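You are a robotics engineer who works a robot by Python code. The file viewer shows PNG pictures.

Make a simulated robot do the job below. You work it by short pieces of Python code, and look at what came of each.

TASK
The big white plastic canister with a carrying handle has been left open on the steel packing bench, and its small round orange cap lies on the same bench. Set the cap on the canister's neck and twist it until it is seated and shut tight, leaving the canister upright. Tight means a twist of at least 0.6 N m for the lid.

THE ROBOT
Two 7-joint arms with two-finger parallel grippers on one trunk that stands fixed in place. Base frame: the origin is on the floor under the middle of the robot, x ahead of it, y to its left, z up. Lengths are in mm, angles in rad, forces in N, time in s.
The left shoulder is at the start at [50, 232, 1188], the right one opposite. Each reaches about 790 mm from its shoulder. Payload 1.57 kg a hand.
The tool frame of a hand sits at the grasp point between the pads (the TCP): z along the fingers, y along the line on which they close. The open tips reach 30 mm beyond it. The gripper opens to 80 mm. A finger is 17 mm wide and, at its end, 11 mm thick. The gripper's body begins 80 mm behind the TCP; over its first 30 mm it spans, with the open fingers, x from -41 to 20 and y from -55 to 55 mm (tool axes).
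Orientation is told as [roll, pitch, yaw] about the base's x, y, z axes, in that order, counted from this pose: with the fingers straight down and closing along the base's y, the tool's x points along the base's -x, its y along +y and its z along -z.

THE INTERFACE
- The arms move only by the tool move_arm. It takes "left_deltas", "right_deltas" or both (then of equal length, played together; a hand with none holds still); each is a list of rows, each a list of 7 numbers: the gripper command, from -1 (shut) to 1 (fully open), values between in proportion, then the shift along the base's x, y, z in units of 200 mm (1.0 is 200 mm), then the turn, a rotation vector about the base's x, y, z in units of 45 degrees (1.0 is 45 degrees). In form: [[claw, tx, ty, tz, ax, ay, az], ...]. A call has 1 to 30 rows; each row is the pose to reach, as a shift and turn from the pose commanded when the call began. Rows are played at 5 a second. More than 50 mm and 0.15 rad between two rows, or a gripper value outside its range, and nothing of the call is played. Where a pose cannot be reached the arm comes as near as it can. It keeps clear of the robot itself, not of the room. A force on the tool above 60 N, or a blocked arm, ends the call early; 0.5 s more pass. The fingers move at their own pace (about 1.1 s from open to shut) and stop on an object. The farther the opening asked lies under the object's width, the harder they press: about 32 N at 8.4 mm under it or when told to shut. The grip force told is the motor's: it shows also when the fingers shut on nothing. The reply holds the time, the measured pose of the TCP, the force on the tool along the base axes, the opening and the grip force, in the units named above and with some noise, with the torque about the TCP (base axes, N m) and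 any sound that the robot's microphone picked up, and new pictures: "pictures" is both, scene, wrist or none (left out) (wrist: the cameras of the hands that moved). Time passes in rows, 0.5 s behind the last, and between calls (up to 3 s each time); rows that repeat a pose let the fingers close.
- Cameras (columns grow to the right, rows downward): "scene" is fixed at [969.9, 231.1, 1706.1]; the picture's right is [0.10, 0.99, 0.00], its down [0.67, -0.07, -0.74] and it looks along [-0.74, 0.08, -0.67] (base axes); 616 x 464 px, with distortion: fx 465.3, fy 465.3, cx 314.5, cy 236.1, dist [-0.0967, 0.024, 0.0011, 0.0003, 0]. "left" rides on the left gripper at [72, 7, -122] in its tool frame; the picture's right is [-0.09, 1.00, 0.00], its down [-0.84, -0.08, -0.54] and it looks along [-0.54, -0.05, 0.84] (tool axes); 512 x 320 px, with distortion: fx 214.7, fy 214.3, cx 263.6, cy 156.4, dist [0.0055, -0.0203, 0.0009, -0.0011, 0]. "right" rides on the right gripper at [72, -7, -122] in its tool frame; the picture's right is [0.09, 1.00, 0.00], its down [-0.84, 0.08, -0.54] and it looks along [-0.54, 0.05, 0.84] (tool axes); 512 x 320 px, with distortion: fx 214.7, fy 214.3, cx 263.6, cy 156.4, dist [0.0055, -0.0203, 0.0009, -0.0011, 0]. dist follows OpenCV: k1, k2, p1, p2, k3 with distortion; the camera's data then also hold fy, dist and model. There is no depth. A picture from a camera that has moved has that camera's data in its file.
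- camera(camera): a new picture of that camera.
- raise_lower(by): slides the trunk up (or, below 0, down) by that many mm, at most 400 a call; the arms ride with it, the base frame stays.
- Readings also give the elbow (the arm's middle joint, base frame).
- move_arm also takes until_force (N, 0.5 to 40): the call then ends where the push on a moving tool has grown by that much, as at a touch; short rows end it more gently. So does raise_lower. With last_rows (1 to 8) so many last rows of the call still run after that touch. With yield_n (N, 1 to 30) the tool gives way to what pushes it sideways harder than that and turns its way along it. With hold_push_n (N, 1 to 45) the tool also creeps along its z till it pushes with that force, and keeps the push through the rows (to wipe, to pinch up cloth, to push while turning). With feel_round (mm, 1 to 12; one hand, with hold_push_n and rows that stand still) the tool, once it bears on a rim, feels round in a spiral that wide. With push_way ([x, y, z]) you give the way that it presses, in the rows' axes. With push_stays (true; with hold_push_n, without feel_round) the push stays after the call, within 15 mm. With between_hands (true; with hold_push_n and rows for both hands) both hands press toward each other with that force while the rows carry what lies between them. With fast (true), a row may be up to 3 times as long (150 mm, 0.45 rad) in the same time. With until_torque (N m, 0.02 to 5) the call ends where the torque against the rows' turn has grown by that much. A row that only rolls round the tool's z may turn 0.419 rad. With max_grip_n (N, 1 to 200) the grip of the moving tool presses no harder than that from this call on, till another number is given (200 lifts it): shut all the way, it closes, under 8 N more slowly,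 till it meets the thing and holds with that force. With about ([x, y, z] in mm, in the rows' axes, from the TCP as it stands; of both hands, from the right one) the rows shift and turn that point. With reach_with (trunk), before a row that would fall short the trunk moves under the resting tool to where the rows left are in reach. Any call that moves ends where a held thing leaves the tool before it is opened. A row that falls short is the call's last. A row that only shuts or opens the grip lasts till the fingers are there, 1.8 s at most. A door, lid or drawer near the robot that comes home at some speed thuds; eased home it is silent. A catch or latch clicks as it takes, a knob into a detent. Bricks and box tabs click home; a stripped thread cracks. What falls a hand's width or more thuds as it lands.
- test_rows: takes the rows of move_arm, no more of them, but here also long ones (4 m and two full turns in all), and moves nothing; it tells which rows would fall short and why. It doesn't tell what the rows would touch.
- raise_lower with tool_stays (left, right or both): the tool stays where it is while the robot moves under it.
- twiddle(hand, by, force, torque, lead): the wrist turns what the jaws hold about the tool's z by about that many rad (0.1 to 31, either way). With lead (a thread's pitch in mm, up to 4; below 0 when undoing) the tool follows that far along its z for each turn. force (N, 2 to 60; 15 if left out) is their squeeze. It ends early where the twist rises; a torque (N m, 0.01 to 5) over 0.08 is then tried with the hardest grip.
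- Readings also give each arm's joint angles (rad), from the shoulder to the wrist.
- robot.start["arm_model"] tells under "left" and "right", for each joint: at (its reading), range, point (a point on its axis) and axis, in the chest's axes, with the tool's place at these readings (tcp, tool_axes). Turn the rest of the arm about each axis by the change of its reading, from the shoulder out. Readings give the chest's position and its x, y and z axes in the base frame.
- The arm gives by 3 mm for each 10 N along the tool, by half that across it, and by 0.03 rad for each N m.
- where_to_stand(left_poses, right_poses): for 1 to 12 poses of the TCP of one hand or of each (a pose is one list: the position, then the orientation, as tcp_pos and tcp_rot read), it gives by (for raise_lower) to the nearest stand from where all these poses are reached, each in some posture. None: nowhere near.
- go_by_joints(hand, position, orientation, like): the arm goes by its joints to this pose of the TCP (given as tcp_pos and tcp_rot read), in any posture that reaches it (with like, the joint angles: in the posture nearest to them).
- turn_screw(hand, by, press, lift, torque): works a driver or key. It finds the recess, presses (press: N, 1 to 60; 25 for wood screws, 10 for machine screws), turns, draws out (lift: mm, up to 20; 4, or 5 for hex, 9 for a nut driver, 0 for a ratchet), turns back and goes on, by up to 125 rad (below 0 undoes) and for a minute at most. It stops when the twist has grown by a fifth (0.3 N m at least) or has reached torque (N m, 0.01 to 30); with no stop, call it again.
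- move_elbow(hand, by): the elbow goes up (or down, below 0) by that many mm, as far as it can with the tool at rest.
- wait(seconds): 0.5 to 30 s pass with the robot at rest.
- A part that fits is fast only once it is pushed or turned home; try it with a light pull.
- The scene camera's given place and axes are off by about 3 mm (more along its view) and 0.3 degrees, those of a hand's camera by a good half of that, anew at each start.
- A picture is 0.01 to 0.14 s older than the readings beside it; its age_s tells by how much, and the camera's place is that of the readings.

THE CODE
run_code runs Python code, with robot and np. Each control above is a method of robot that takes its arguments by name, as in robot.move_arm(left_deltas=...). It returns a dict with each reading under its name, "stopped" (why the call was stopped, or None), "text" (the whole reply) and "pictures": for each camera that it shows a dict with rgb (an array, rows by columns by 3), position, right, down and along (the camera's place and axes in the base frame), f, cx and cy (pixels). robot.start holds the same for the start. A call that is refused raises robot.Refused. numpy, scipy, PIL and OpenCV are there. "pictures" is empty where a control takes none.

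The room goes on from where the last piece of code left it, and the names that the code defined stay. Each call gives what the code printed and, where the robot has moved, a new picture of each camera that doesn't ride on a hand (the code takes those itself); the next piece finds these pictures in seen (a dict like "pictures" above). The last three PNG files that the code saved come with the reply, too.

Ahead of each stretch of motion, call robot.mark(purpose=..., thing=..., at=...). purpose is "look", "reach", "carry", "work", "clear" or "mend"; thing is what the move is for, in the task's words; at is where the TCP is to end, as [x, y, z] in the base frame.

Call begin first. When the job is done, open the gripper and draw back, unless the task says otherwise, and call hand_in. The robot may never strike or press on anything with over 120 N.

Request:
begin()

```text
The code runs in /workdir/runs/start0.
clock: 0.0
left_tcp_pos: [219.1, 270.1, 1304.2]
left_tcp_rot: [-0.001, 0.0, -0.002]
left_contact_force: [0.7, 0.7, 0.7]
left_ft_torque: [0.0, 0.0, 0.01]
left_finger_gap: 79.9
left_grasp_force: 0.0
left_joint angles: [0.176, 2.29, 0.716, 1.902, -0.499, 1.953, -2.36]
left_elbow: [29.3, 442.8, 1390.4]
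right_tcp_pos: [282.9, 36.8, 1378.2]
right_tcp_rot: [0.001, 0.0, 0.0]
right_contact_force: [-0.4, -0.2, -0.1]
right_ft_torque: [-0.03, -0.01, 0.01]
right_finger_gap: 80.0
right_grasp_force: 0.0
right_joint angles: [2.704, -0.077, -1.74, 0.93, -0.466, 2.011, -1.965]
right_elbow: [178.3, -189.4, 1449.3]
trunk travel left (down, up): [-356.0, 86.0]
chest position: [0.1, -0.0, 1188.3]
chest axes: [[1.0, 0.0002, 0.0], [-0.0002, 1.0, 0.0], [0.0, 0.0, 1.0]]
at 0 s; pictures: scene
```

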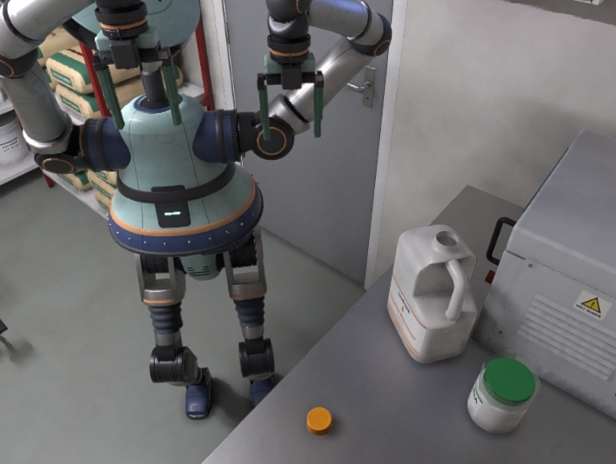

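```python
from PIL import Image
import cv2, json
print(robot.start.keys())
print({k:v for k,v in robot.start.items() if k not in('pictures','text')})
P={}
for c in ['scene','left','right']:
    r=robot.camera(camera=c)
    p=r['pictures'][c]; P[c]=p
    print(c,{k:v for k,v in p.items() if k!='rgb'})
    Image.fromarray(p['rgb']).resize((p['rgb'].shape[1]*2,p['rgb'].shape[0]*2),Image.LANCZOS).save(c+'.png')
```

```text
dict_keys(['stopped', 'text', 'clock', 'left_tcp_pos', 'left_tcp_rot', 'left_contact_force', 'left_ft_torque', 'left_finger_gap', 'left_grasp_force', 'left_joint angles', 'left_elbow', 'right_tcp_pos', 'right_tcp_rot', 'right_contact_force', 'right_ft_torque', 'right_finger_gap', 'right_grasp_force', 'right_joint angles', 'right_elbow', 'trunk travel left (down, up)', 'chest position', 'chest axes', 'pictures', 'arm_model'])
{'stopped': None, 'clock': 0.0, 'left_tcp_pos': [219.1, 270.1, 1304.2], 'left_tcp_rot': [-0.001, 0.0, -0.002], 'left_contact_force': [0.7, 0.7, 0.7], 'left_ft_torque': [0.0, 0.0, 0.01], 'left_finger_gap': 79.9, 'left_grasp_force': 0.0, 'left_joint angles': [0.176, 2.29, 0.716, 1.902, -0.499, 1.953, -2.36], 'left_elbow': [29.3, 442.8, 1390.4], 'right_tcp_pos': [282.9, 36.8, 1378.2], 'right_tcp_rot': [0.001, 0.0, 0.0], 'right_contact_force': [-0.4, -0.2, -0.1], 'right_ft_torque': [-0.03, -0.01, 0.01], 'right_finger_gap': 80.0, 'right_grasp_force': 0.0, 'right_joint angles': [2.704, -0.077, -1.74, 0.93, -0.466, 2.011, -1.965], 'right_elbow': [178.3, -189.4, 1449.3], 'trunk travel left (down, up)': [-356.0, 86.0], 'chest position': [0.1, -0.0, 1188.3], 'chest axes': [[1.0, 0.0002, 0.0], [-0.0002, 1.0, 0.0], [0.0, 0.0, 1.0]], 'arm_model': {'left': {'at': [0.17663, 2.29057, 0.71506, 1.90206, -0.49882, 1.9532, -2.36003], 'range': [[-1.15192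, 2.96706], [-0.40143, 2.56563], [-2.56563, 2.56563], [0.03491, 2.51327], [-2.86234, 2.86234], [-2.00713, 2.00713], [-3.00197, 3.00197]], 'point': [[50.0, 167.7, 0.0], [50.0, 232.1, 0.0], [39.8, 298.5, 57.3], [29.0, 444.9, 203.5], [91.2, 396.7, 253.8], [218.8, 270.1, 326.2], [218.8, 270.1, 271.2]], 'axis': [[0.0, -1.0, 0.0], [0.9844, 0.0, 0.1757], [0.1158, -0.7519, -0.649], [0.7452, 0.4978, -0.4437], [-0.6587, 0.6533, -0.3733], [0.7042, 0.71, 0.0001], [-0.0001, 0.0, 1.0]], 'slides': [False, False, False, False, False, False, False], 'tcp': [218.8, 270.1, 116.2], 'tool_axes': [[-1.0, -0.0003, -0.0001], [-0.0003, 1.0, 0.0], [0.0001, 0.0, -1.0]]}, 'right': {'at': [2.70264, -0.07662, -1.73974, 0.93096, -0.46635, 2.00992, -1.96542], 'range': [[-1.15192, 2.96706], [-0.40143, 2.56563], [-2.56563, 2.56563], [0.03491, 2.51327], [-2.86234, 2.86234], [-2.00713, 2.00713], [-3.00197, 3.00197]], 'point': [[50.0, -167.7, 0.0], [50.0, -232.1, 0.0], [87.4, -225.3, 79.7], [177.2, -189.9, 263.0], [214.4, -124.3, 318.1], [282.1, 37.4, 400.8], [282.1, 37.5, 345.8]], 'axis': [[0.0, -1.0, 0.0], [0.9052, 0.0, -0.425], [0.4237, 0.0766, 0.9025], [-0.8978, 0.1676, 0.4073], [0.3493, 0.8342, 0.4267], [-0.9225, 0.3859, 0.0008], [-0.0001, 0.0018, -1.0]], 'slides': [False, False, False, False, False, False, False], 'tcp': [282.1, 37.8, 190.8], 'tool_axes': [[-1.0, 0.0015, 0.0001], [0.0015, 1.0, 0.0018], [-0.0001, 0.0018, -1.0]]}}}
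scene {'position': array([ 969.9,  231.1, 1706.1]), 'right': array([0.1037, 0.9946, 0.    ]), 'down': array([ 0.6652, -0.0694, -0.7435]), 'along': array([-0.7394,  0.0771, -0.6688]), 'f': 465.3, 'cx': 314.5, 'cy': 236.1, 'fy': 465.3, 'dist': array([-0.0967,  0.024 ,  0.0011,  0.0003,  0.    ]), 'model': 'radial', 'age_s': 0.028}
left {'position': array([ 146.3,  278. , 1425.7]), 'right': array([ 9.130e-02,  9.958e-01, -5.000e-04]), 'down': array([ 0.8359, -0.0764,  0.5436]), 'along': array([ 0.5412, -0.0501, -0.8394]), 'f': 214.7, 'cx': 263.6, 'cy': 156.4, 'fy': 214.3, 'dist': array([ 0.0055, -0.0203,  0.0009, -0.0011,  0.    ]), 'model': 'radial', 'age_s': 0.036}
right {'position': array([ 209.4,   29.6, 1501.7]), 'right': array([-0.0909,  0.9959,  0.0011]), 'down': array([0.8368, 0.0758, 0.5421]), 'along': array([ 0.5398,  0.0502, -0.8403]), 'f': 214.7, 'cx': 263.6, 'cy': 156.4, 'fy': 214.3, 'dist': array([ 0.0055, -0.0203,  0.0009, -0.0011,  0.    ]), 'model': 'radial', 'age_s': 0.047}
at 0 s; pictures: scene.png, left.png, right.png
```

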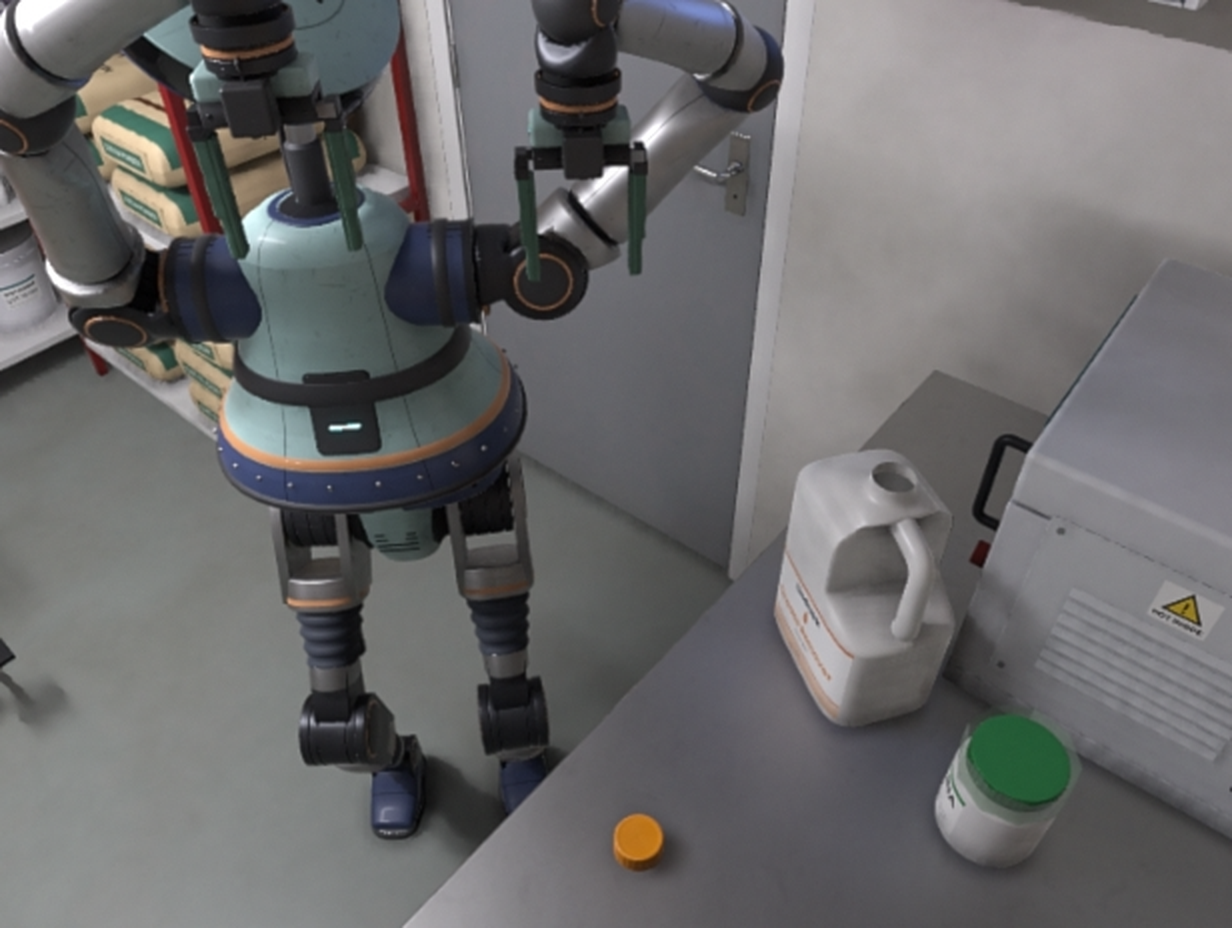

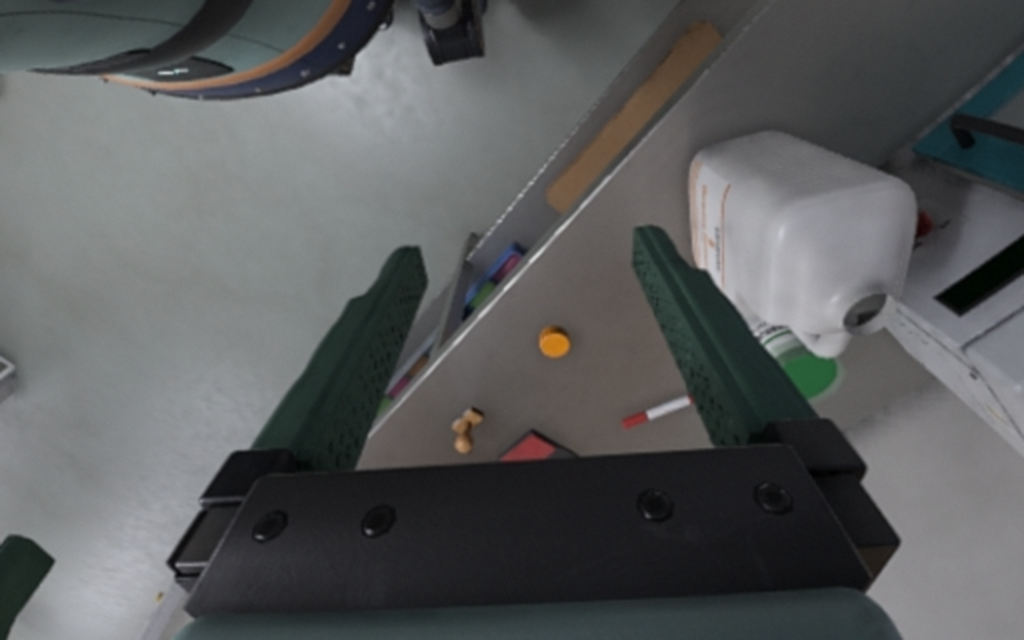

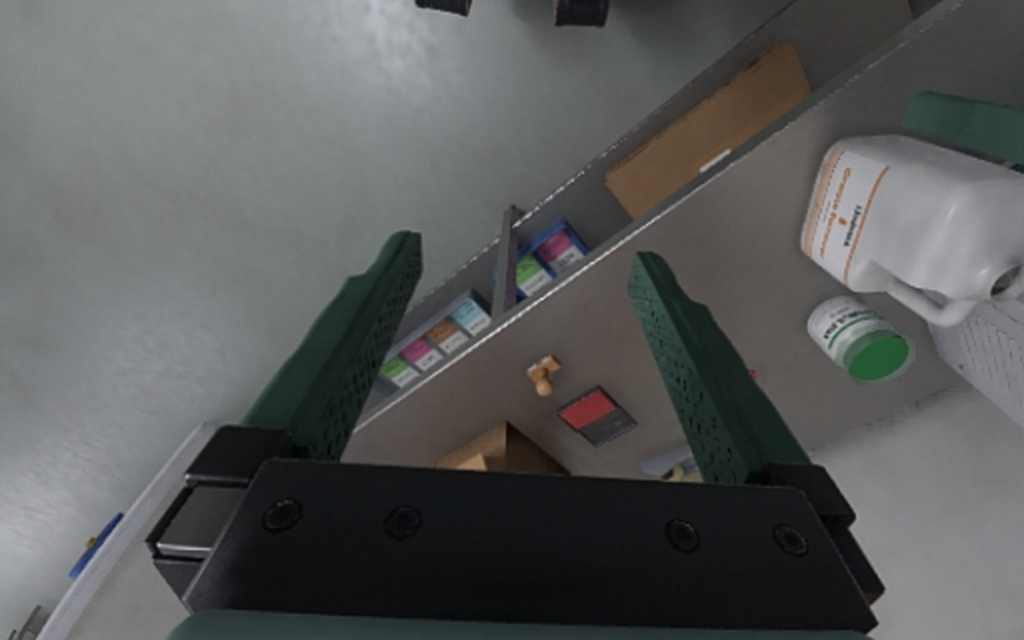

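```python
def KD(p): return np.array([[p['f'],0,p['cx']],[0,p['fy'],p['cy']],[0,0,1.]]),np.array(p['dist'],float)
def ray(p,u,v):
    K,D=KD(p)
    x,y=cv2.undistortPointsIter(np.array([[[u,v]]],float),K,D,None,None,(3,50,1e-9))[0,0]
    d=x*np.array(p['right'])+y*np.array(p['down'])+np.array(p['along'])
    return np.array(p['position'],float),d/np.linalg.norm(d)
def proj(p,X):
    K,D=KD(p); X=np.atleast_2d(X).astype(float)-np.array(p['position'])
    c=np.stack([X@p['right'],X@p['down'],X@p['along']],1)
    return cv2.projectPoints(c,np.zeros(3),np.zeros(3),K,D)[0][:,0]
def tri(obs):
    A=np.zeros((3,3));b=np.zeros(3);R=[]
    for p,u,v in obs:
        o,d=ray(p,u,v);M=np.eye(3)-np.outer(d,d);A+=M;b+=M@o;R.append((o,M))
    X=np.linalg.solve(A,b)
    return X.round(1),[round(float(np.linalg.norm(M@(X-o))),1) for o,M in R]
def onz(p,u,v,z):
    o,d=ray(p,u,v);return o+d*(z-o[2])/d[2]
def crop(p,u0,v0,u1,v1,s,name,pts=None,grid=10):
    im=cv2.resize(np.ascontiguousarray(p['rgb'][v0:v1,u0:u1]),None,fx=s,fy=s,interpolation=cv2.INTER_CUBIC)
    if grid:
        for u in range((u0//grid+1)*grid,u1,grid):
            x=int((u-u0+.5)*s);cv2.line(im,(x,0),(x,8),(255,255,0),1);cv2.putText(im,str(u),(x-12,20),0,.35,(255,255,0),1)
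        for v in range((v0//grid+1)*grid,v1,grid):
            y=int((v-v0+.5)*s);cv2.line(im,(0,y),(8,y),(255,255,0),1);cv2.putText(im,str(v),(10,y+4),0,.35,(255,255,0),1)
    if pts is not None:
        for u,v in pts: cv2.circle(im,(int(round((u-u0+.5)*s-.5)),int(round((v-v0+.5)*s-.5))),1,(255,0,0),-1)
    Image.fromarray(im).save(name)
crop(P['scene'],375,210,505,375,7,'a.png')
crop(P['left'],330,55,480,205,7,'b.png')
crop(P['right'],390,55,512,205,7,'c.png')
print(tri([(P['scene'],319,418.5),(P['left'],277,172)]))
print(tri([(P['scene'],446.5,238.5),(P['left'],433,155.5),(P['right'],504,140)]))
```

```text
(array([562.6, 282.2, 877.8]), [0.2, 0.2])
(array([ 363.8,  540.6, 1127. ]), [1.6, 1.3, 2.5])
at 0 s; pictures: a.png, b.png, c.png
```

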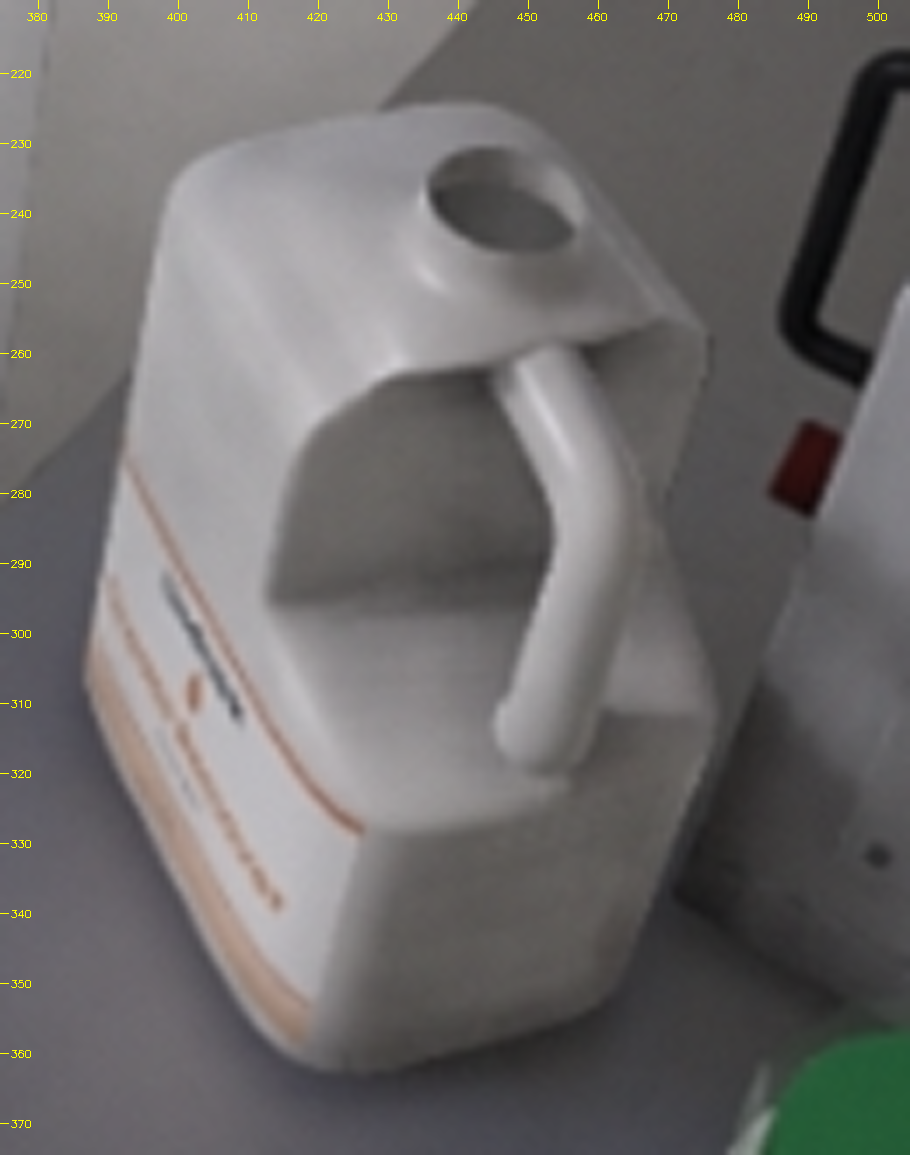

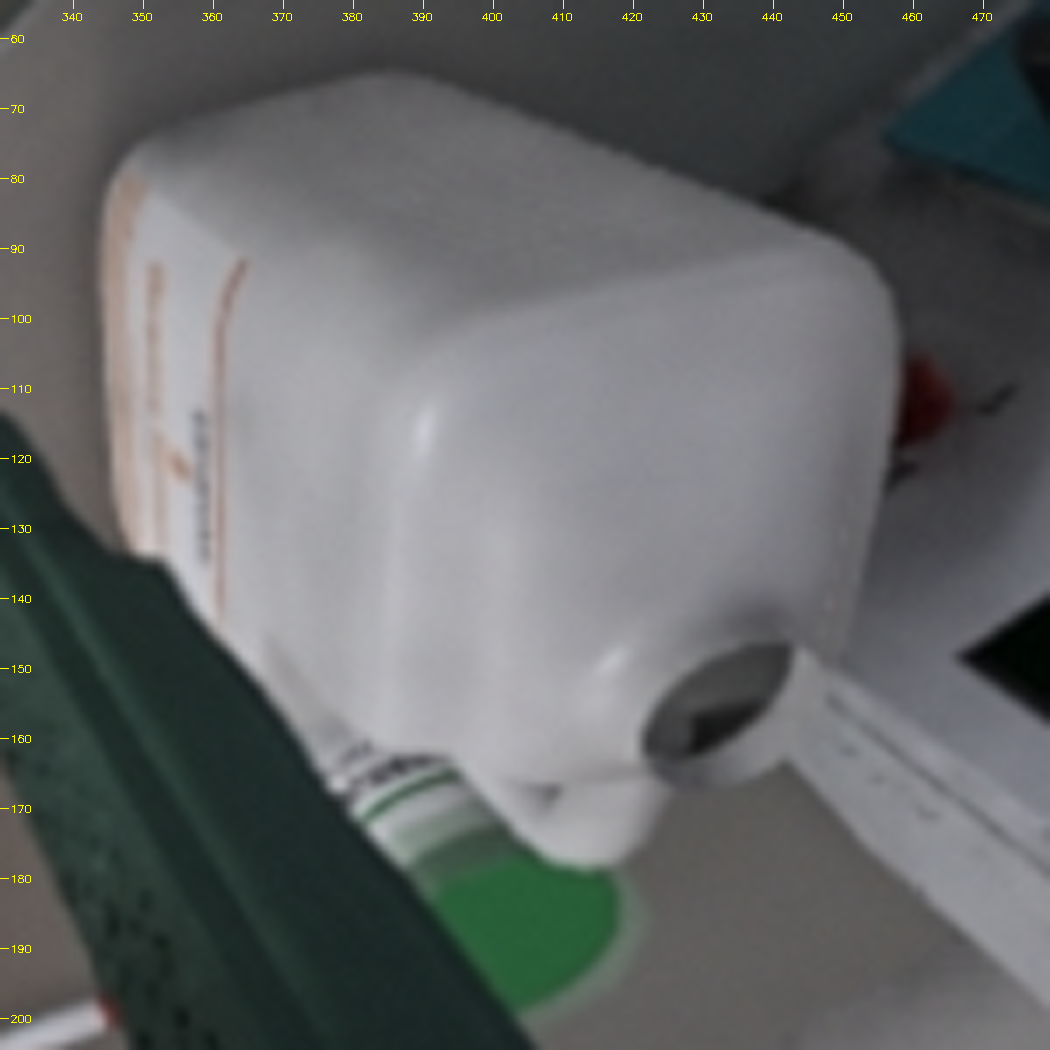

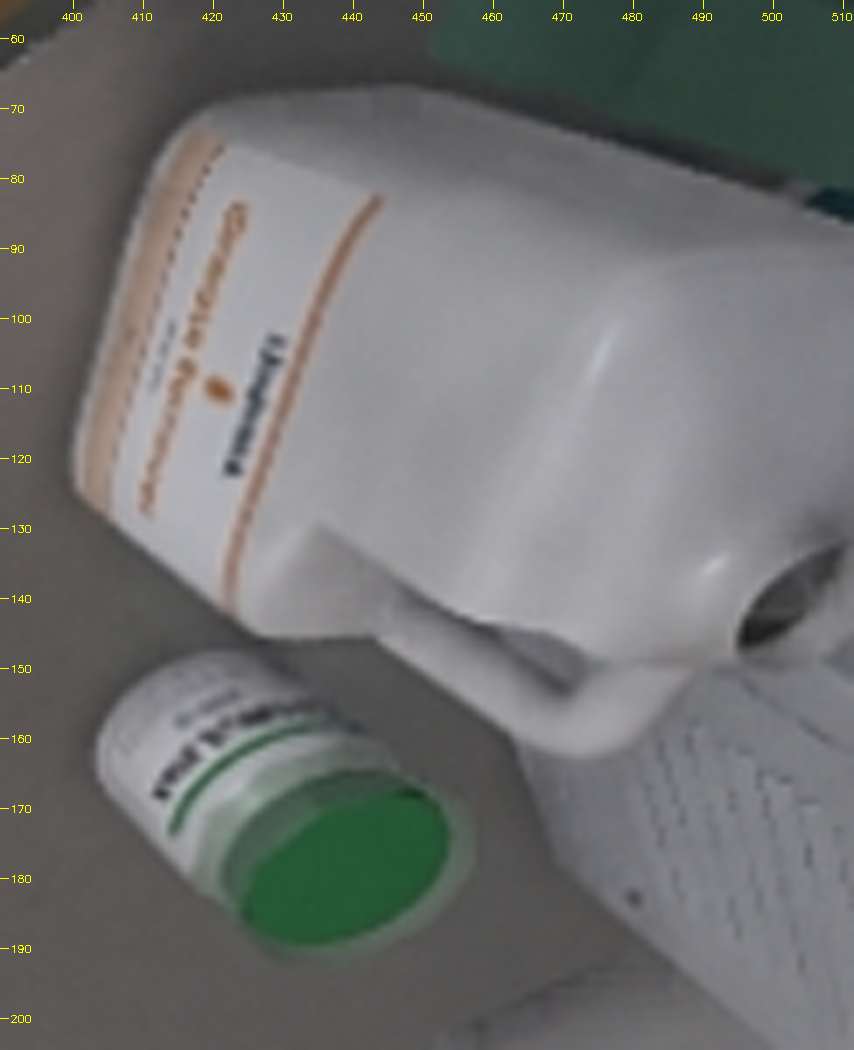

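```python
def avg(c,n=8):
    ps=[robot.camera(camera=c)['pictures'][c] for i in range(n)]
    p=dict(ps[-1]);p['rgb']=np.mean([q['rgb'].astype(float) for q in ps],0).round().astype(np.uint8)
    for k in('position','right','down','along'): p[k]=np.mean([q[k] for q in ps],0)
    return p
P0={c:avg(c) for c in ['scene','left','right']}
def circ(c,r,n=40): 
    t=np.linspace(0,2*np.pi,n,endpoint=False);return np.array(c,float)+np.stack([r*np.cos(t),r*np.sin(t),0*t],1)
def multi(specs,name):
    ims=[]
    for s in specs:
        crop(*s[:6],'/tmp/t.png',*s[6:]);ims.append(np.array(Image.open('/tmp/t.png')))
    H=max(i.shape[0] for i in ims)
    Image.fromarray(np.hstack([np.pad(i,((0,H-i.shape[0]),(0,4),(0,0))) for i in ims])).save(name)
multi([(P0['scene'],425,220,470,262,14,None,5),(P0['left'],410,135,456,177,14,None,5)],'a.png')
multi([(P0['scene'],298,400,340,442,14,None,5),(P0['left'],262,156,292,186,20,None,5)],'b.png')
print(robot.camera(camera='scene')['text'])
```

```text
taken
at 0 s; pictures: a.png, t.png, b.png
```

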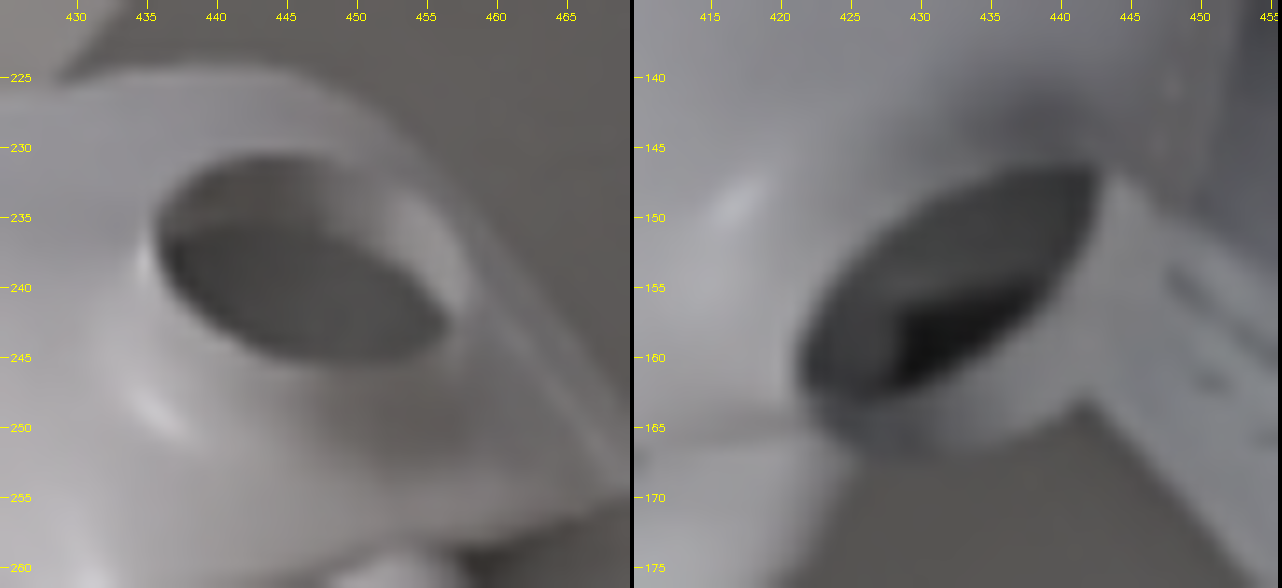

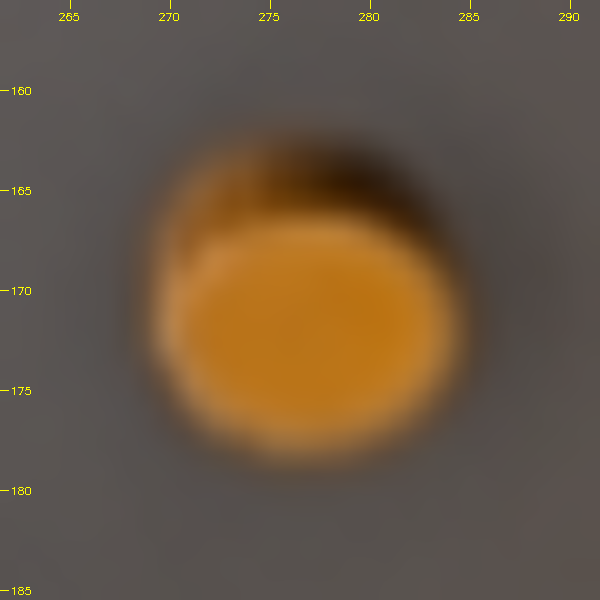

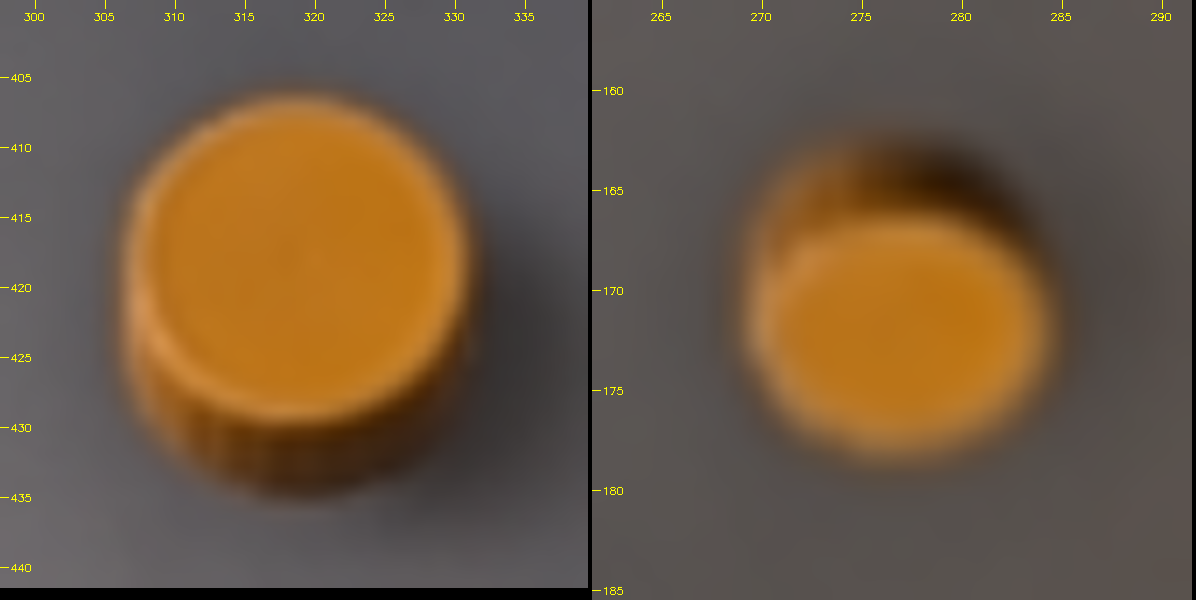

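```python
from scipy.optimize import least_squares
import os
def crop(p,u0,v0,u1,v1,s,name=None,pts=None,grid=10):
    im=cv2.resize(np.ascontiguousarray(p['rgb'][v0:v1,u0:u1]),None,fx=s,fy=s,interpolation=cv2.INTER_CUBIC)
    if grid:
        for u in range((u0//grid+1)*grid,u1,grid):
            x=int((u-u0+.5)*s);cv2.line(im,(x,0),(x,8),(255,255,0),1);cv2.putText(im,str(u),(x-12,20),0,.35,(255,255,0),1)
        for v in range((v0//grid+1)*grid,v1,grid):
            y=int((v-v0+.5)*s);cv2.line(im,(0,y),(8,y),(255,255,0),1);cv2.putText(im,str(v),(10,y+4),0,.35,(255,255,0),1)
    if pts is not None:
        for u,v in pts:
            if abs(u)<5000 and abs(v)<5000: cv2.circle(im,(int(round((u-u0+.5)*s-.5)),int(round((v-v0+.5)*s-.5))),1,(255,0,0),-1)
    if name: Image.fromarray(im).save(name)
    return im
def multi(specs,name):
    ims=[crop(*s[:6],None,*s[6:]) for s in specs]
    H=max(i.shape[0] for i in ims)
    Image.fromarray(np.hstack([np.pad(i,((0,H-i.shape[0]),(0,4),(0,0))) for i in ims])).save(name)
def fitcirc(obs,x0):
    def res(x):
        out=[]
        for p,pts in obs:
            c=proj(p,circ(x[:3],x[3],720))
            for q in pts:
                out.append(cv2.pointPolygonTest((c*50).astype(np.float32),(q[0]*50.,q[1]*50.),True)/50)
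        return np.array(out)
    r=least_squares(res,x0,diff_step=None,jac=lambda x:np.array([(res(x+e*.1)-res(x-e*.1))/.2 for e in np.eye(4)]).T)
    return r.x.round(1),r.fun.round(2)
S,L,Rr=P0['scene'],P0['left'],P0['right']
nS=[(435.4,236),(438,232),(444,230.4),(449,231),(455,234.5),(458,240),(456.5,243.3),(450,245.7),(444,244.8),(438.5,241.3)]
nL=[(421.2,160),(424,154),(429,149.7),(435,147),(441,146.2),(423,165.3),(429,167.2),(436,165.8),(441,162.8)]
print(fitcirc([(S,nS),(L,nL)],np.array([364,540,1127,20.])))
cS=[(306.5,418),(318.7,406.2),(331,417.5),(318.5,429.9),(310,409.7),(327.5,409.8),(327.3,426.3),(310.3,426.5)]
cL=[(269.4,172),(277,166.2),(284.5,172),(276.7,178.5)]
print(fitcirc([(S,cS),(L,cL)],np.array([562,282,878,22.])))
for z in (850,855,860,865):
    print(z,proj(S,circ([562.3,282,z],22.7,200))[:,1].max(),proj(L,circ([562.3,282,z],22.7,200))[:,1].min())
print('drop logo',tri([(S,402.4,308.5),(L,355.3,121),(Rr,421,110.3)]))
print('stripe end near',tri([(S,426.5,328.5),(Rr,422,142)]))
print('stripe end far',tri([(L,364.7,91.5),(Rr,444,82.7)]))
print('notch corner',tri([(S,413,295.5),(Rr,435.5,129)]))
print('green lid',tri([(S,509.5,379.5),(Rr,439,178.3)]))
print('oven screw',tri([(S,529.5,265.3),(Rr,480.2,183)]))
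```

```text
(array([ 363.5,  541.3, 1130.3,   20.7]), array([-0.18, -0.16, -0.09, -0.1 ,  0.3 ,  0.03, -0.18, -0.23, -0.09,
        0.36,  0.08,  0.04,  0.09,  0.1 , -0.09, -0.02,  0.02, -0.02,
        0.16]))
(array([562.4, 281.6, 880.4,  23.3]), array([ 0.2 , -0.1 ,  0.25, -0.2 ,  0.05,  0.09,  0.22,  0.03, -0.05,
       -0.29, -0.41, -0.32]))
850 436.54868169611035 161.15073020512287
855 435.3849951822518 162.02172966836184
860 434.211528151696 162.90338586671658
865 433.02816006838646 163.79589605479515
drop logo (array([375.8, 477.2, 946.8]), [1.2, 2.1, 3.0])
stripe end near (array([456.2, 499. , 980.6]), [2.5, 2.5])
stripe end far (array([296.6, 479. , 971. ]), [0.8, 0.8])
notch corner (array([ 400.4,  482.4, 1016. ]), [1.5, 1.5])
green lid (array([578.7, 620. , 976. ]), [0.9, 0.9])
oven screw (array([ 485.3,  619.1, 1130.2]), [40.0, 40.0])
at 0 s; pictures: none, as the robot has not moved
```

```python
np.set_printoptions(suppress=True,precision=3,linewidth=160)
zb=857
print('can base S',[onz(S,u,v,zb)[:2].round() for u,v in [(387,307),(398,332),(410,355),(418,361),(428,362.5),(445,358),(460,353)]])
print('can base L',[onz(L,u,v,zb)[:2].round() for u,v in [(346,128),(344,100),(345,82),(352,74),(370,68),(385,65)]])
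print('can base R',[onz(Rr,u,v,zb)[:2].round() for u,v in [(400,123),(404,100),(411,78),(419,69),(435,67)]])
o=onz(S,471,337,zb);print('oven corner',o, 'oven side',onz(S,615,421,zb))
for z in (1100,1130,1160,1190,1220): print(z,proj(S,[o[0],o[1],z]),proj(L,[o[0],o[1],z]))
print('bench edge',onz(S,202,463,zb),onz(S,366,291,zb),onz(S,468,186,zb))
print('bench edge L',onz(L,185,218,zb),onz(L,300,96,zb))
print('stamp',tri([(L,232,221),(Rr,272,194)]),'pen',onz(L,313,211,zb+8),onz(L,346,200,zb+8))
from scipy.spatial.transform import Rotation as Ro
R0=np.diag([-1.,1,-1])
def rpy2R(r): return Ro.from_euler('xyz',r).as_matrix()@R0
def R2rpy(R): return Ro.from_matrix(R@R0.T).as_euler('xyz')
def frame(z,y):
    z=np.array(z,float);z/=np.linalg.norm(z);y=np.array(y,float);y-=z*(y@z);y/=np.linalg.norm(y);return np.stack([np.cross(y,z),y,z],1)
for pos,z,y in [((440,550,1060),(0.2,1,0),(1,0,0)),((430,465,980),(0.2,1,0),(1,0,0)),((320,450,1050),(0.1,1,0),(1,0,0)),((320,450,1050),(0.1,1,0),(0,0,1)),((360,450,1050),(0.1,1,0),(-1,0,0)),((320,400,1050),(0.1,1,0),(1,0,0)),((320,350,1050),(0.1,1,0),(1,0,0))]:
    try: print(pos,robot.where_to_stand(right_poses=[list(pos)+list(map(float,R2rpy(frame(z,y))))])['text'])
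    except Exception as e: print(e)
print(robot.where_to_stand(left_poses=[[562,282,890,0,0,0],[363,541,1150,0,0,0]])['text'])
```

```text
can base S [array([296., 472.]), array([369., 481.]), array([431., 493.]), array([447., 506.]), array([453., 526.]), array([447., 566.]), array([439., 602.])]
can base L [array([437., 492.]), array([352., 477.]), array([304., 474.]), array([285., 490.]), array([275., 533.]), array([271., 569.])]
can base R [array([454., 499.]), array([379., 479.]), array([314., 471.]), array([287., 483.]), array([277., 527.])]
oven corner [400.88  640.482 857.   ] oven side [630.951 859.127 857.   ]
1100 [[500.548 259.541]] [[470.109 160.911]]
1130 [[504.892 247.894]] [[483.075 170.516]]
1160 [[509.416 235.69 ]] [[497.351 181.37 ]]
1190 [[514.129 222.896]] [[512.857 193.63 ]]
1220 [[519.043 209.473]] [[529.17  207.379]]
bench edge [617.536  64.01  857.   ] [241.357 432.199 857.   ] [-153.192  832.985  857.   ]
bench edge L [768.499 -84.673 857.   ] [330.112 358.471 857.   ]
stamp (array([750.4, 109.9, 906.4]), [3.6, 3.6]) pen [766.109 405.658 865.   ] [720.188 521.651 865.   ]
solution.py:74: UserWarning: Gimbal lock detected. Setting third angle to zero since it is not possible to uniquely determine all angles.
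(440, 550, 1060) by: None
(430, 465, 980) by: None
(320, 450, 1050) by: None
(320, 450, 1050) by: None
(360, 450, 1050) by: None
(320, 400, 1050) by: None
(320, 350, 1050) by: 0.0
by: 0.0
at 0 s; pictures: scene
```

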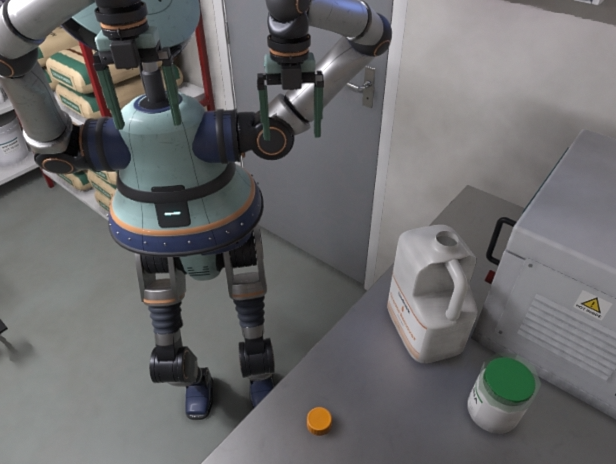

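```python
def ease(n,a=0.25):
    t=(np.arange(n)+.5)/n; v=np.minimum(1,np.minimum(t,1-t)/a); s=np.cumsum(v); return s/s[-1]
def row(g,d,rv=(0,0,0)): return [float(g)]+[float(x)/200 for x in d]+[float(x)/(np.pi/4) for x in rv]
def show(r,h='left'):
    print('stopped:',r['stopped']);print({k.replace(h+'_',''):r[k] for k in r if k.startswith(h) or k in('clock','chest position')})
p0=np.array(robot.start['left_tcp_pos'])
cap=np.array([562.4,281.6,880.]);neck=np.array([363.5,541.3,1130.3])
for yend in (5.4,5.8,6.0,6.2,6.5):
    rows=[row(1,(cap+[0,0,85]-p0)/2,(0,0,1.5)),row(1,cap+[0,0,85]-p0,(0,0,3.0)),row(1,cap+[0,0,11]-p0,(0,0,3.0)),row(1,np.array([520,330,1180])-p0,(0,0,4.5)),row(1,neck+[0,0,80]-p0,(0,0,yend)),row(1,neck+[0,0,25]-p0,(0,0,yend))]
    rows+=[row(1,neck+[0,0,25]-p0,(0,0,yend-a)) for a in (2,4,5,5.4,5.8)]
    r=robot.test_rows(left_deltas=rows);print(yend,r['text'])
print(r.keys())
```

```text
5.4 left hand would fall short: row 2, 3, 4, 10, 11 (row 2: joint 1, 2 at its end (1 is at the shoulder); short by 26.0 mm and 0.157 rad; another posture of the arm reaches the last pose; with reach_with the robot looks for a place from which the rows are in reach)
5.8 left hand would fall short: row 2, 3, 4, 11 (row 2: joint 1, 2 at its end (1 is at the shoulder); short by 26.0 mm and 0.157 rad; another posture of the arm reaches the last pose; with reach_with the robot looks for a place from which the rows are in reach)
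6.0 left hand would fall short: row 2, 3, 4 (row 2: joint 1, 2 at its end (1 is at the shoulder); short by 26.0 mm and 0.157 rad; another posture of the arm reaches the last pose; with reach_with the robot looks for a place from which the rows are in reach)
6.2 left hand would fall short: row 2, 3, 4 (row 2: joint 1, 2 at its end (1 is at the shoulder); short by 26.0 mm and 0.157 rad; another posture of the arm reaches the last pose; with reach_with the robot looks for a place from which the rows are in reach)
6.5 left hand would fall short: row 2, 3, 4 (row 2: joint 1, 2 at its end (1 is at the shoulder); short by 26.0 mm and 0.157 rad; another posture of the arm reaches the last pose; with reach_with the robot looks for a place from which the rows are in reach)
dict_keys(['stopped', 'text', 'left hand would fall short', 'pictures'])
at 0 s; pictures: scene
```

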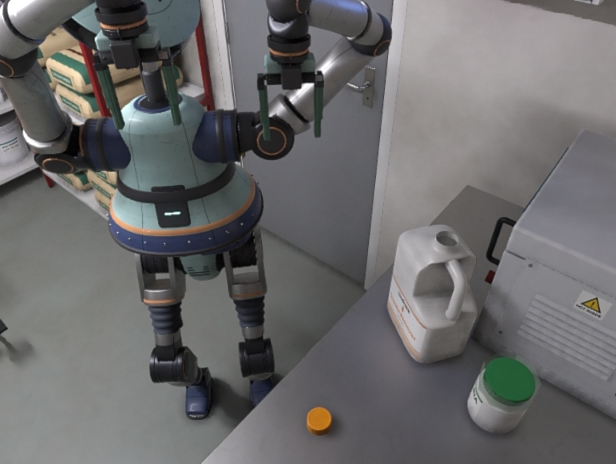

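```python
M=robot.start['arm_model']['left'];rng=np.array(M['range'])
def fk(q,chest=(0,0,1188.3),M=M):
    R=np.eye(3);t=np.zeros(3);pts=[]
    for i in range(7):
        p=np.array(M['point'][i]);a=np.array(M['axis'][i]);a=a/np.linalg.norm(a)
        pts.append(R@p+t+chest)
        Ri=Ro.from_rotvec(a*(q[i]-M['at'][i])).as_matrix()
        t=t+R@(p-Ri@p);R=R@Ri
    return R@np.array(M['tcp'])+t+chest,R@np.array(M['tool_axes']).T,np.array(pts)
q0=np.array(robot.start['left_joint angles']);print(fk(q0))
def ik(pos,R,qs,chest=(0,0,1188.3),w=.5):
    def f(q):
        p,Rq,_=fk(q,chest);return np.r_[p-pos,300*Ro.from_matrix(Rq@R.T).as_rotvec(),w*(q-qs)]
    r=least_squares(f,np.clip(qs,rng[:,0]+.02,rng[:,1]-.02),bounds=(rng[:,0]+.01,rng[:,1]-.01));return r.x,np.linalg.norm(r.fun[:6])
rs=np.random.RandomState(0)
for tgt,yaw in ((cap+[0,0,85],3.0),(cap+[0,0,11],3.0),(neck+[0,0,25],6.1)):
    print(tgt)
    for i in range(14):
        q,e=ik(tgt,rpy2R([0,0,yaw]),rs.uniform(rng[:,0],rng[:,1]))
        if e<1: print(q,fk(q)[2][3].round())
for dz in (0,-50,-100,-150,-200,-250):
    print(dz,[ik(t,rpy2R([0,0,y]),np.array([-1,2.3,.7,1.,0,1.5,j]),(0,0,1188.3+dz)) for t,y,j in((cap+[0,0,11],3.,0),(neck+[0,0,70],6.1,2.8))])
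```

```text
(array([ 218.88 ,  270.029, 1304.509]), array([[-1.   ,  0.   ,  0.   ],
       [ 0.   ,  1.   , -0.001],
       [-0.   , -0.001, -1.   ]]), array([[  50.   ,  167.7  , 1188.3  ],
       [  50.   ,  232.1  , 1188.3  ],
       [  39.843,  298.533, 1245.569],
       [  29.135,  445.007, 1391.702],
       [  91.297,  396.789, 1442.033],
       [ 218.803,  270.138, 1514.509],
       [ 218.823,  270.11 , 1459.509]]))
[562.4 281.6 965. ]
[ 1.311  0.591 -1.106  1.1   -1.911  1.747  0.286] [ 298.  381. 1132.]
[ 1.744  0.604 -1.964  1.1   -1.307  1.378  0.3  ] [ 300.  384. 1224.]
[ 1.099 -0.213  0.584  1.1    2.464  1.997 -0.577] [ 316.  181. 1071.]
[ 1.242  0.557 -0.956  1.101  1.114 -1.811 -2.883] [ 299.  374. 1116.]
[ 1.307 -0.391  1.097  1.1   -1.178 -1.777  2.391] [ 322.  136. 1124.]
[ 1.262 -0.368  1.     1.1   -1.094 -1.822  2.412] [ 321.  142. 1113.]
[ 1.071  0.383 -0.489  1.1   -2.464  1.997  0.101] [ 301.  333. 1071.]
[ 1.99  -0.214  2.556  1.1    0.705  1.098 -0.589] [ 322.  180. 1291.]
[ 1.307 -0.391  1.097  1.1    1.963  1.776 -0.751] [ 322.  136. 1124.]
[562.4 281.6 891. ]
[ 1.233 -0.391  1.224  1.045  1.945  1.592 -0.737] [ 316.  137. 1102.]
[ 0.888  0.155 -0.082  1.046  0.172 -1.928  2.992] [ 288.  276. 1020.]
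[ 1.21   0.577 -1.174  1.046  1.215 -1.582 -2.876] [ 293.  377. 1105.]
[ 1.013  0.449 -0.695  1.046  0.825 -1.77  -2.992] [ 288.  349. 1058.]
[ 1.268  0.593 -1.296  1.045 -1.838  1.531  0.281] [ 295.  381. 1117.]
[ 1.57  -0.391  1.917  1.045  1.392  1.272 -0.769] [ 329.  137. 1181.]
[ 1.013  0.449 -0.695  1.046  0.825 -1.77  -2.992] [ 288.  349. 1058.]
[ 1.133 -0.346  1.003  1.045 -1.01  -1.688  2.453] [ 311.  148. 1078.]
[ 1.616 -0.374  2.016  1.045 -1.834 -1.226  2.384] [ 331.  141. 1192.]
[ 1.826 -0.198  2.556  1.045  0.762  0.989 -0.601] [ 336.  185. 1246.]
[ 0.911 -0.058  0.301  1.045  2.852  1.914 -0.385] [ 294.  221. 1023.]
[ 363.5  541.3 1155.3]
[-0.134  2.     0.236  1.367  1.975 -1.733 -0.273] [  86.  498. 1312.]
[-0.473  1.81   0.834  1.367  1.721 -1.95  -0.209] [ 100.  515. 1257.]
[-0.219  2.556 -0.435  1.367  2.718 -1.317 -0.674] [ 120.  402. 1419.]
[-0.219  2.556 -0.436  1.367 -0.423  1.316  2.468] [ 120.  402. 1419.]
[2.444 0.12  2.014 1.367 0.585 1.372 1.789] [ 243.  285. 1405.]
[-0.219  2.556 -0.436  1.367 -0.424  1.316  2.468] [ 120.  402. 1419.]
[ 2.803  0.409  2.503  1.367 -0.108  1.26   2.255] [ 153.  360. 1433.]
[ 2.497  1.359 -2.082  1.367 -1.476  1.997  2.939] [ 105.  516. 1246.]
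[-0.219  2.556 -0.435  1.367  2.718 -1.317 -0.674] [ 120.  402. 1419.]
[2.449 0.122 2.02  1.367 0.577 1.369 1.793] [ 242.  286. 1406.]
0 [(array([-1.142,  2.556,  0.568,  1.391, -0.99 ,  0.882,  0.292]), np.float64(50.836279939458045)), (array([-0.13 ,  2.359, -0.126,  1.252, -0.744,  1.586,  2.648]), np.float64(0.0027306832358419946))]
-50 [(array([-1.142,  2.556,  0.687,  1.306, -1.008,  1.054,  0.281]), np.float64(30.311969511861253)), (array([-0.173,  2.368,  0.014,  1.081, -0.78 ,  1.76 ,  2.626]), np.float64(0.0021439746658809306))]
-100 [(array([-1.142,  2.556,  0.823,  1.219, -1.045,  1.233,  0.273]), np.float64(15.936502871414703)), (array([-0.267,  2.429,  0.105,  0.84 , -0.771,  1.919,  2.545]), np.float64(0.0012373181544144004))]
-150 [(array([-1.142,  2.556,  0.975,  1.137, -1.101,  1.41 ,  0.267]), np.float64(8.02026772320819)), (array([-0.335,  2.556, -0.044,  0.619, -0.6  ,  1.997,  2.406]), np.float64(11.735567636267213))]
-200 [(array([-1.142,  2.556,  1.143,  1.064, -1.177,  1.579,  0.264]), np.float64(6.6948859528121)), (array([-0.263,  2.556,  0.037,  0.639, -0.684,  1.997,  2.442]), np.float64(45.935863154411734))]
-250 [(array([-1.142,  2.556,  1.323,  1.007, -1.27 ,  1.734,  0.263]), np.float64(11.925821923616116)), (array([-0.213,  2.556,  0.119,  0.637, -0.759,  1.997,  2.467]), np.float64(81.17548742367302))]
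at 0 s; pictures: none, as the robot has not moved
```

```python
for dz in (0,40,80):
    for h in (20,60,100):
        q,e=ik(neck+[0,0,h],rpy2R([0,0,5.9]),np.array([2.8,1.2,-2.5,1.3,-1.3,1.6,2.8]),(0,0,1188.3+dz));print(dz,h,q,round(e,1))
for like in ([1.744,0.604,-1.964,1.1,-1.307,1.378,0.3],[1.4,0.6,-1.3,1.1,-1.8,1.7,0.3],[2.0,0.4,-2.4,1.1,-.9,1.2,0.3],[1.9,-0.25,2.4,1.1,0.8,1.1,-0.6]):
    q1,e=ik(cap+[0,0,95],rpy2R([0,0,3.0]),np.array(like));print(q1,e)
    for s in np.linspace(0,1,9):
        p,R,pts=fk(q0+(q1-q0)*s);print('  ',round(s,2),p.round(),R[:,2].round(2),'elbow',pts[3].round(),'wrist',pts[5].round())
```

```text
0 20 [ 2.833  1.291 -2.556  1.378 -1.349  1.874  2.722] 0.0
0 60 [ 2.85   1.194 -2.556  1.28  -1.285  1.921  2.682] 0.0
0 100 [ 2.837  1.096 -2.531  1.155 -1.236  1.977  2.628] 0.0
40 20 [ 2.797  1.377 -2.556  1.453 -1.412  1.822  2.749] 0.0
40 60 [ 2.833  1.291 -2.556  1.378 -1.349  1.874  2.722] 0.0
40 100 [ 2.85   1.194 -2.556  1.28  -1.285  1.921  2.682] 0.0
80 20 [ 2.74   1.447 -2.556  1.508 -1.467  1.758  2.764] 0.0
80 60 [ 2.797  1.377 -2.556  1.453 -1.412  1.822  2.749] 0.0
80 100 [ 2.833  1.291 -2.556  1.378 -1.349  1.874  2.722] 0.0
[ 1.762  0.606 -1.96   1.101 -1.301  1.397  0.3  ] 2.3574191457513134e-05
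   0.0 [ 219.  270. 1305.] [ 0. -0. -1.] elbow [  29.  445. 1392.] wrist [ 219.  270. 1515.]
   0.12 [ 254.  336. 1295.] [ 0.11 -0.28 -0.95] elbow [  12.  486. 1335.] wrist [ 231.  395. 1495.]
   0.25 [ 294.  391. 1254.] [ 0.19 -0.49 -0.85] elbow [  19.  513. 1273.] wrist [ 255.  493. 1433.]
   0.38 [ 343.  413. 1191.] [ 0.2  -0.62 -0.76] elbow [  50.  526. 1216.] wrist [ 302.  544. 1350.]
   0.5 [ 397.  397. 1120.] [ 0.14 -0.69 -0.71] elbow [  98.  523. 1175.] wrist [ 368.  542. 1269.]
   0.62 [ 447.  352. 1056.] [ 0.04 -0.68 -0.73] elbow [ 157.  505. 1155.] wrist [ 438.  495. 1209.]
   0.75 [ 486.  302. 1005.] [-0.05 -0.57 -0.82] elbow [ 216.  474. 1159.] wrist [ 497.  421. 1177.]
   0.88 [520. 274. 973.] [-0.08 -0.34 -0.94] elbow [ 266.  433. 1186.] wrist [ 538.  345. 1170.]
   1.0 [562. 282. 975.] [ 0.  0. -1.] elbow [ 300.  385. 1229.] wrist [ 562.  282. 1185.]
[ 1.412  0.619 -1.273  1.101 -1.78   1.692  0.309] 4.184400473491151e-05
   0.0 [ 219.  270. 1305.] [ 0. -0. -1.] elbow [  29.  445. 1392.] wrist [ 219.  270. 1515.]
   0.12 [ 255.  340. 1299.] [ 0.13 -0.2  -0.97] elbow [  18.  485. 1338.] wrist [ 227.  383. 1503.]
   0.25 [ 291.  404. 1264.] [ 0.22 -0.35 -0.91] elbow [  25.  512. 1278.] wrist [ 246.  477. 1456.]
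   0.38 [ 334.  443. 1205.] [ 0.24 -0.45 -0.86] elbow [  50.  525. 1222.] wrist [ 284.  537. 1386.]
   0.5 [ 383.  447. 1135.] [ 0.2  -0.51 -0.84] elbow [  92.  524. 1174.] wrist [ 341.  554. 1311.]
   0.62 [ 435.  420. 1068.] [ 0.12 -0.51 -0.85] elbow [ 144.  508. 1142.] wrist [ 409.  527. 1247.]
   0.75 [ 482.  373. 1016.] [ 0.03 -0.43 -0.9 ] elbow [ 201.  478. 1128.] wrist [ 476.  464. 1205.]
   0.88 [523. 323. 983.] [-0.03 -0.26 -0.96] elbow [ 255.  437. 1133.] wrist [ 529.  377. 1185.]
   1.0 [562. 282. 975.] [-0.  0. -1.] elbow [ 299.  387. 1154.] wrist [ 562.  282. 1185.]
[ 1.965  0.48  -2.425  1.101 -0.918  1.199  0.198] 0.000156528749662468
   0.0 [ 219.  270. 1305.] [ 0. -0. -1.] elbow [  29.  445. 1392.] wrist [ 219.  270. 1515.]
   0.12 [ 254.  333. 1290.] [ 0.09 -0.35 -0.93] elbow [  11.  489. 1329.] wrist [ 235.  406. 1486.]
   0.25 [ 298.  377. 1245.] [ 0.15 -0.61 -0.78] elbow [  22.  517. 1262.] wrist [ 266.  505. 1409.]
   0.38 [ 352.  382. 1179.] [ 0.14 -0.76 -0.63] elbow [  60.  527. 1204.] wrist [ 324.  543. 1311.]
   0.5 [ 408.  344. 1109.] [ 0.06 -0.83 -0.55] elbow [ 117.  519. 1167.] wrist [ 397.  518. 1226.]
   0.62 [ 451.  282. 1045.] [-0.06 -0.8  -0.59] elbow [ 182.  494. 1158.] wrist [ 464.  451. 1169.]
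   0.75 [480. 233. 991.] [-0.15 -0.67 -0.73] elbow [ 241.  457. 1177.] wrist [ 512.  373. 1144.]
   0.88 [511. 230. 957.] [-0.15 -0.39 -0.91] elbow [ 284.  410. 1220.] wrist [ 542.  313. 1147.]
   1.0 [562. 282. 975.] [ 0.  0. -1.] elbow [ 303.  357. 1277.] wrist [ 562.  282. 1185.]
[ 1.971 -0.264  2.442  1.101  0.821  1.159 -0.637] 0.00010315680183235725
   0.0 [ 219.  270. 1305.] [ 0. -0. -1.] elbow [  29.  445. 1392.] wrist [ 219.  270. 1515.]
   0.12 [ 154.  255. 1387.] [ 0.3  -0.53 -0.79] elbow [  11.  497. 1312.] wrist [  91.  367. 1553.]
   0.25 [  32.  296. 1436.] [ 0.27 -0.91 -0.33] elbow [  32.  524. 1227.] wrist [ -24.  486. 1505.]
   0.38 [ -95.  391. 1394.] [-0.11 -0.99  0.07] elbow [  91.  523. 1158.] wrist [ -72.  600. 1380.]
   0.5 [-147.  510. 1254.] [-0.6  -0.79  0.14] elbow [ 172.  493. 1122.] wrist [ -22.  676. 1224.]
   0.62 [ -65.  596. 1071.] [-0.89 -0.43 -0.14] elbow [ 255.  435. 1126.] wrist [ 122.  687. 1100.]
   0.75 [138. 597. 934.] [-0.82 -0.1  -0.56] elbow [ 317.  357. 1167.] wrist [ 311.  618. 1052.]
   0.88 [383. 487. 904.] [-0.45  0.06 -0.89] elbow [ 341.  264. 1228.] wrist [ 477.  475. 1092.]
   1.0 [562. 282. 975.] [-0.  0. -1.] elbow [ 321.  168. 1286.] wrist [ 562.  282. 1185.]
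at 0 s; pictures: none, as the robot has not moved
```

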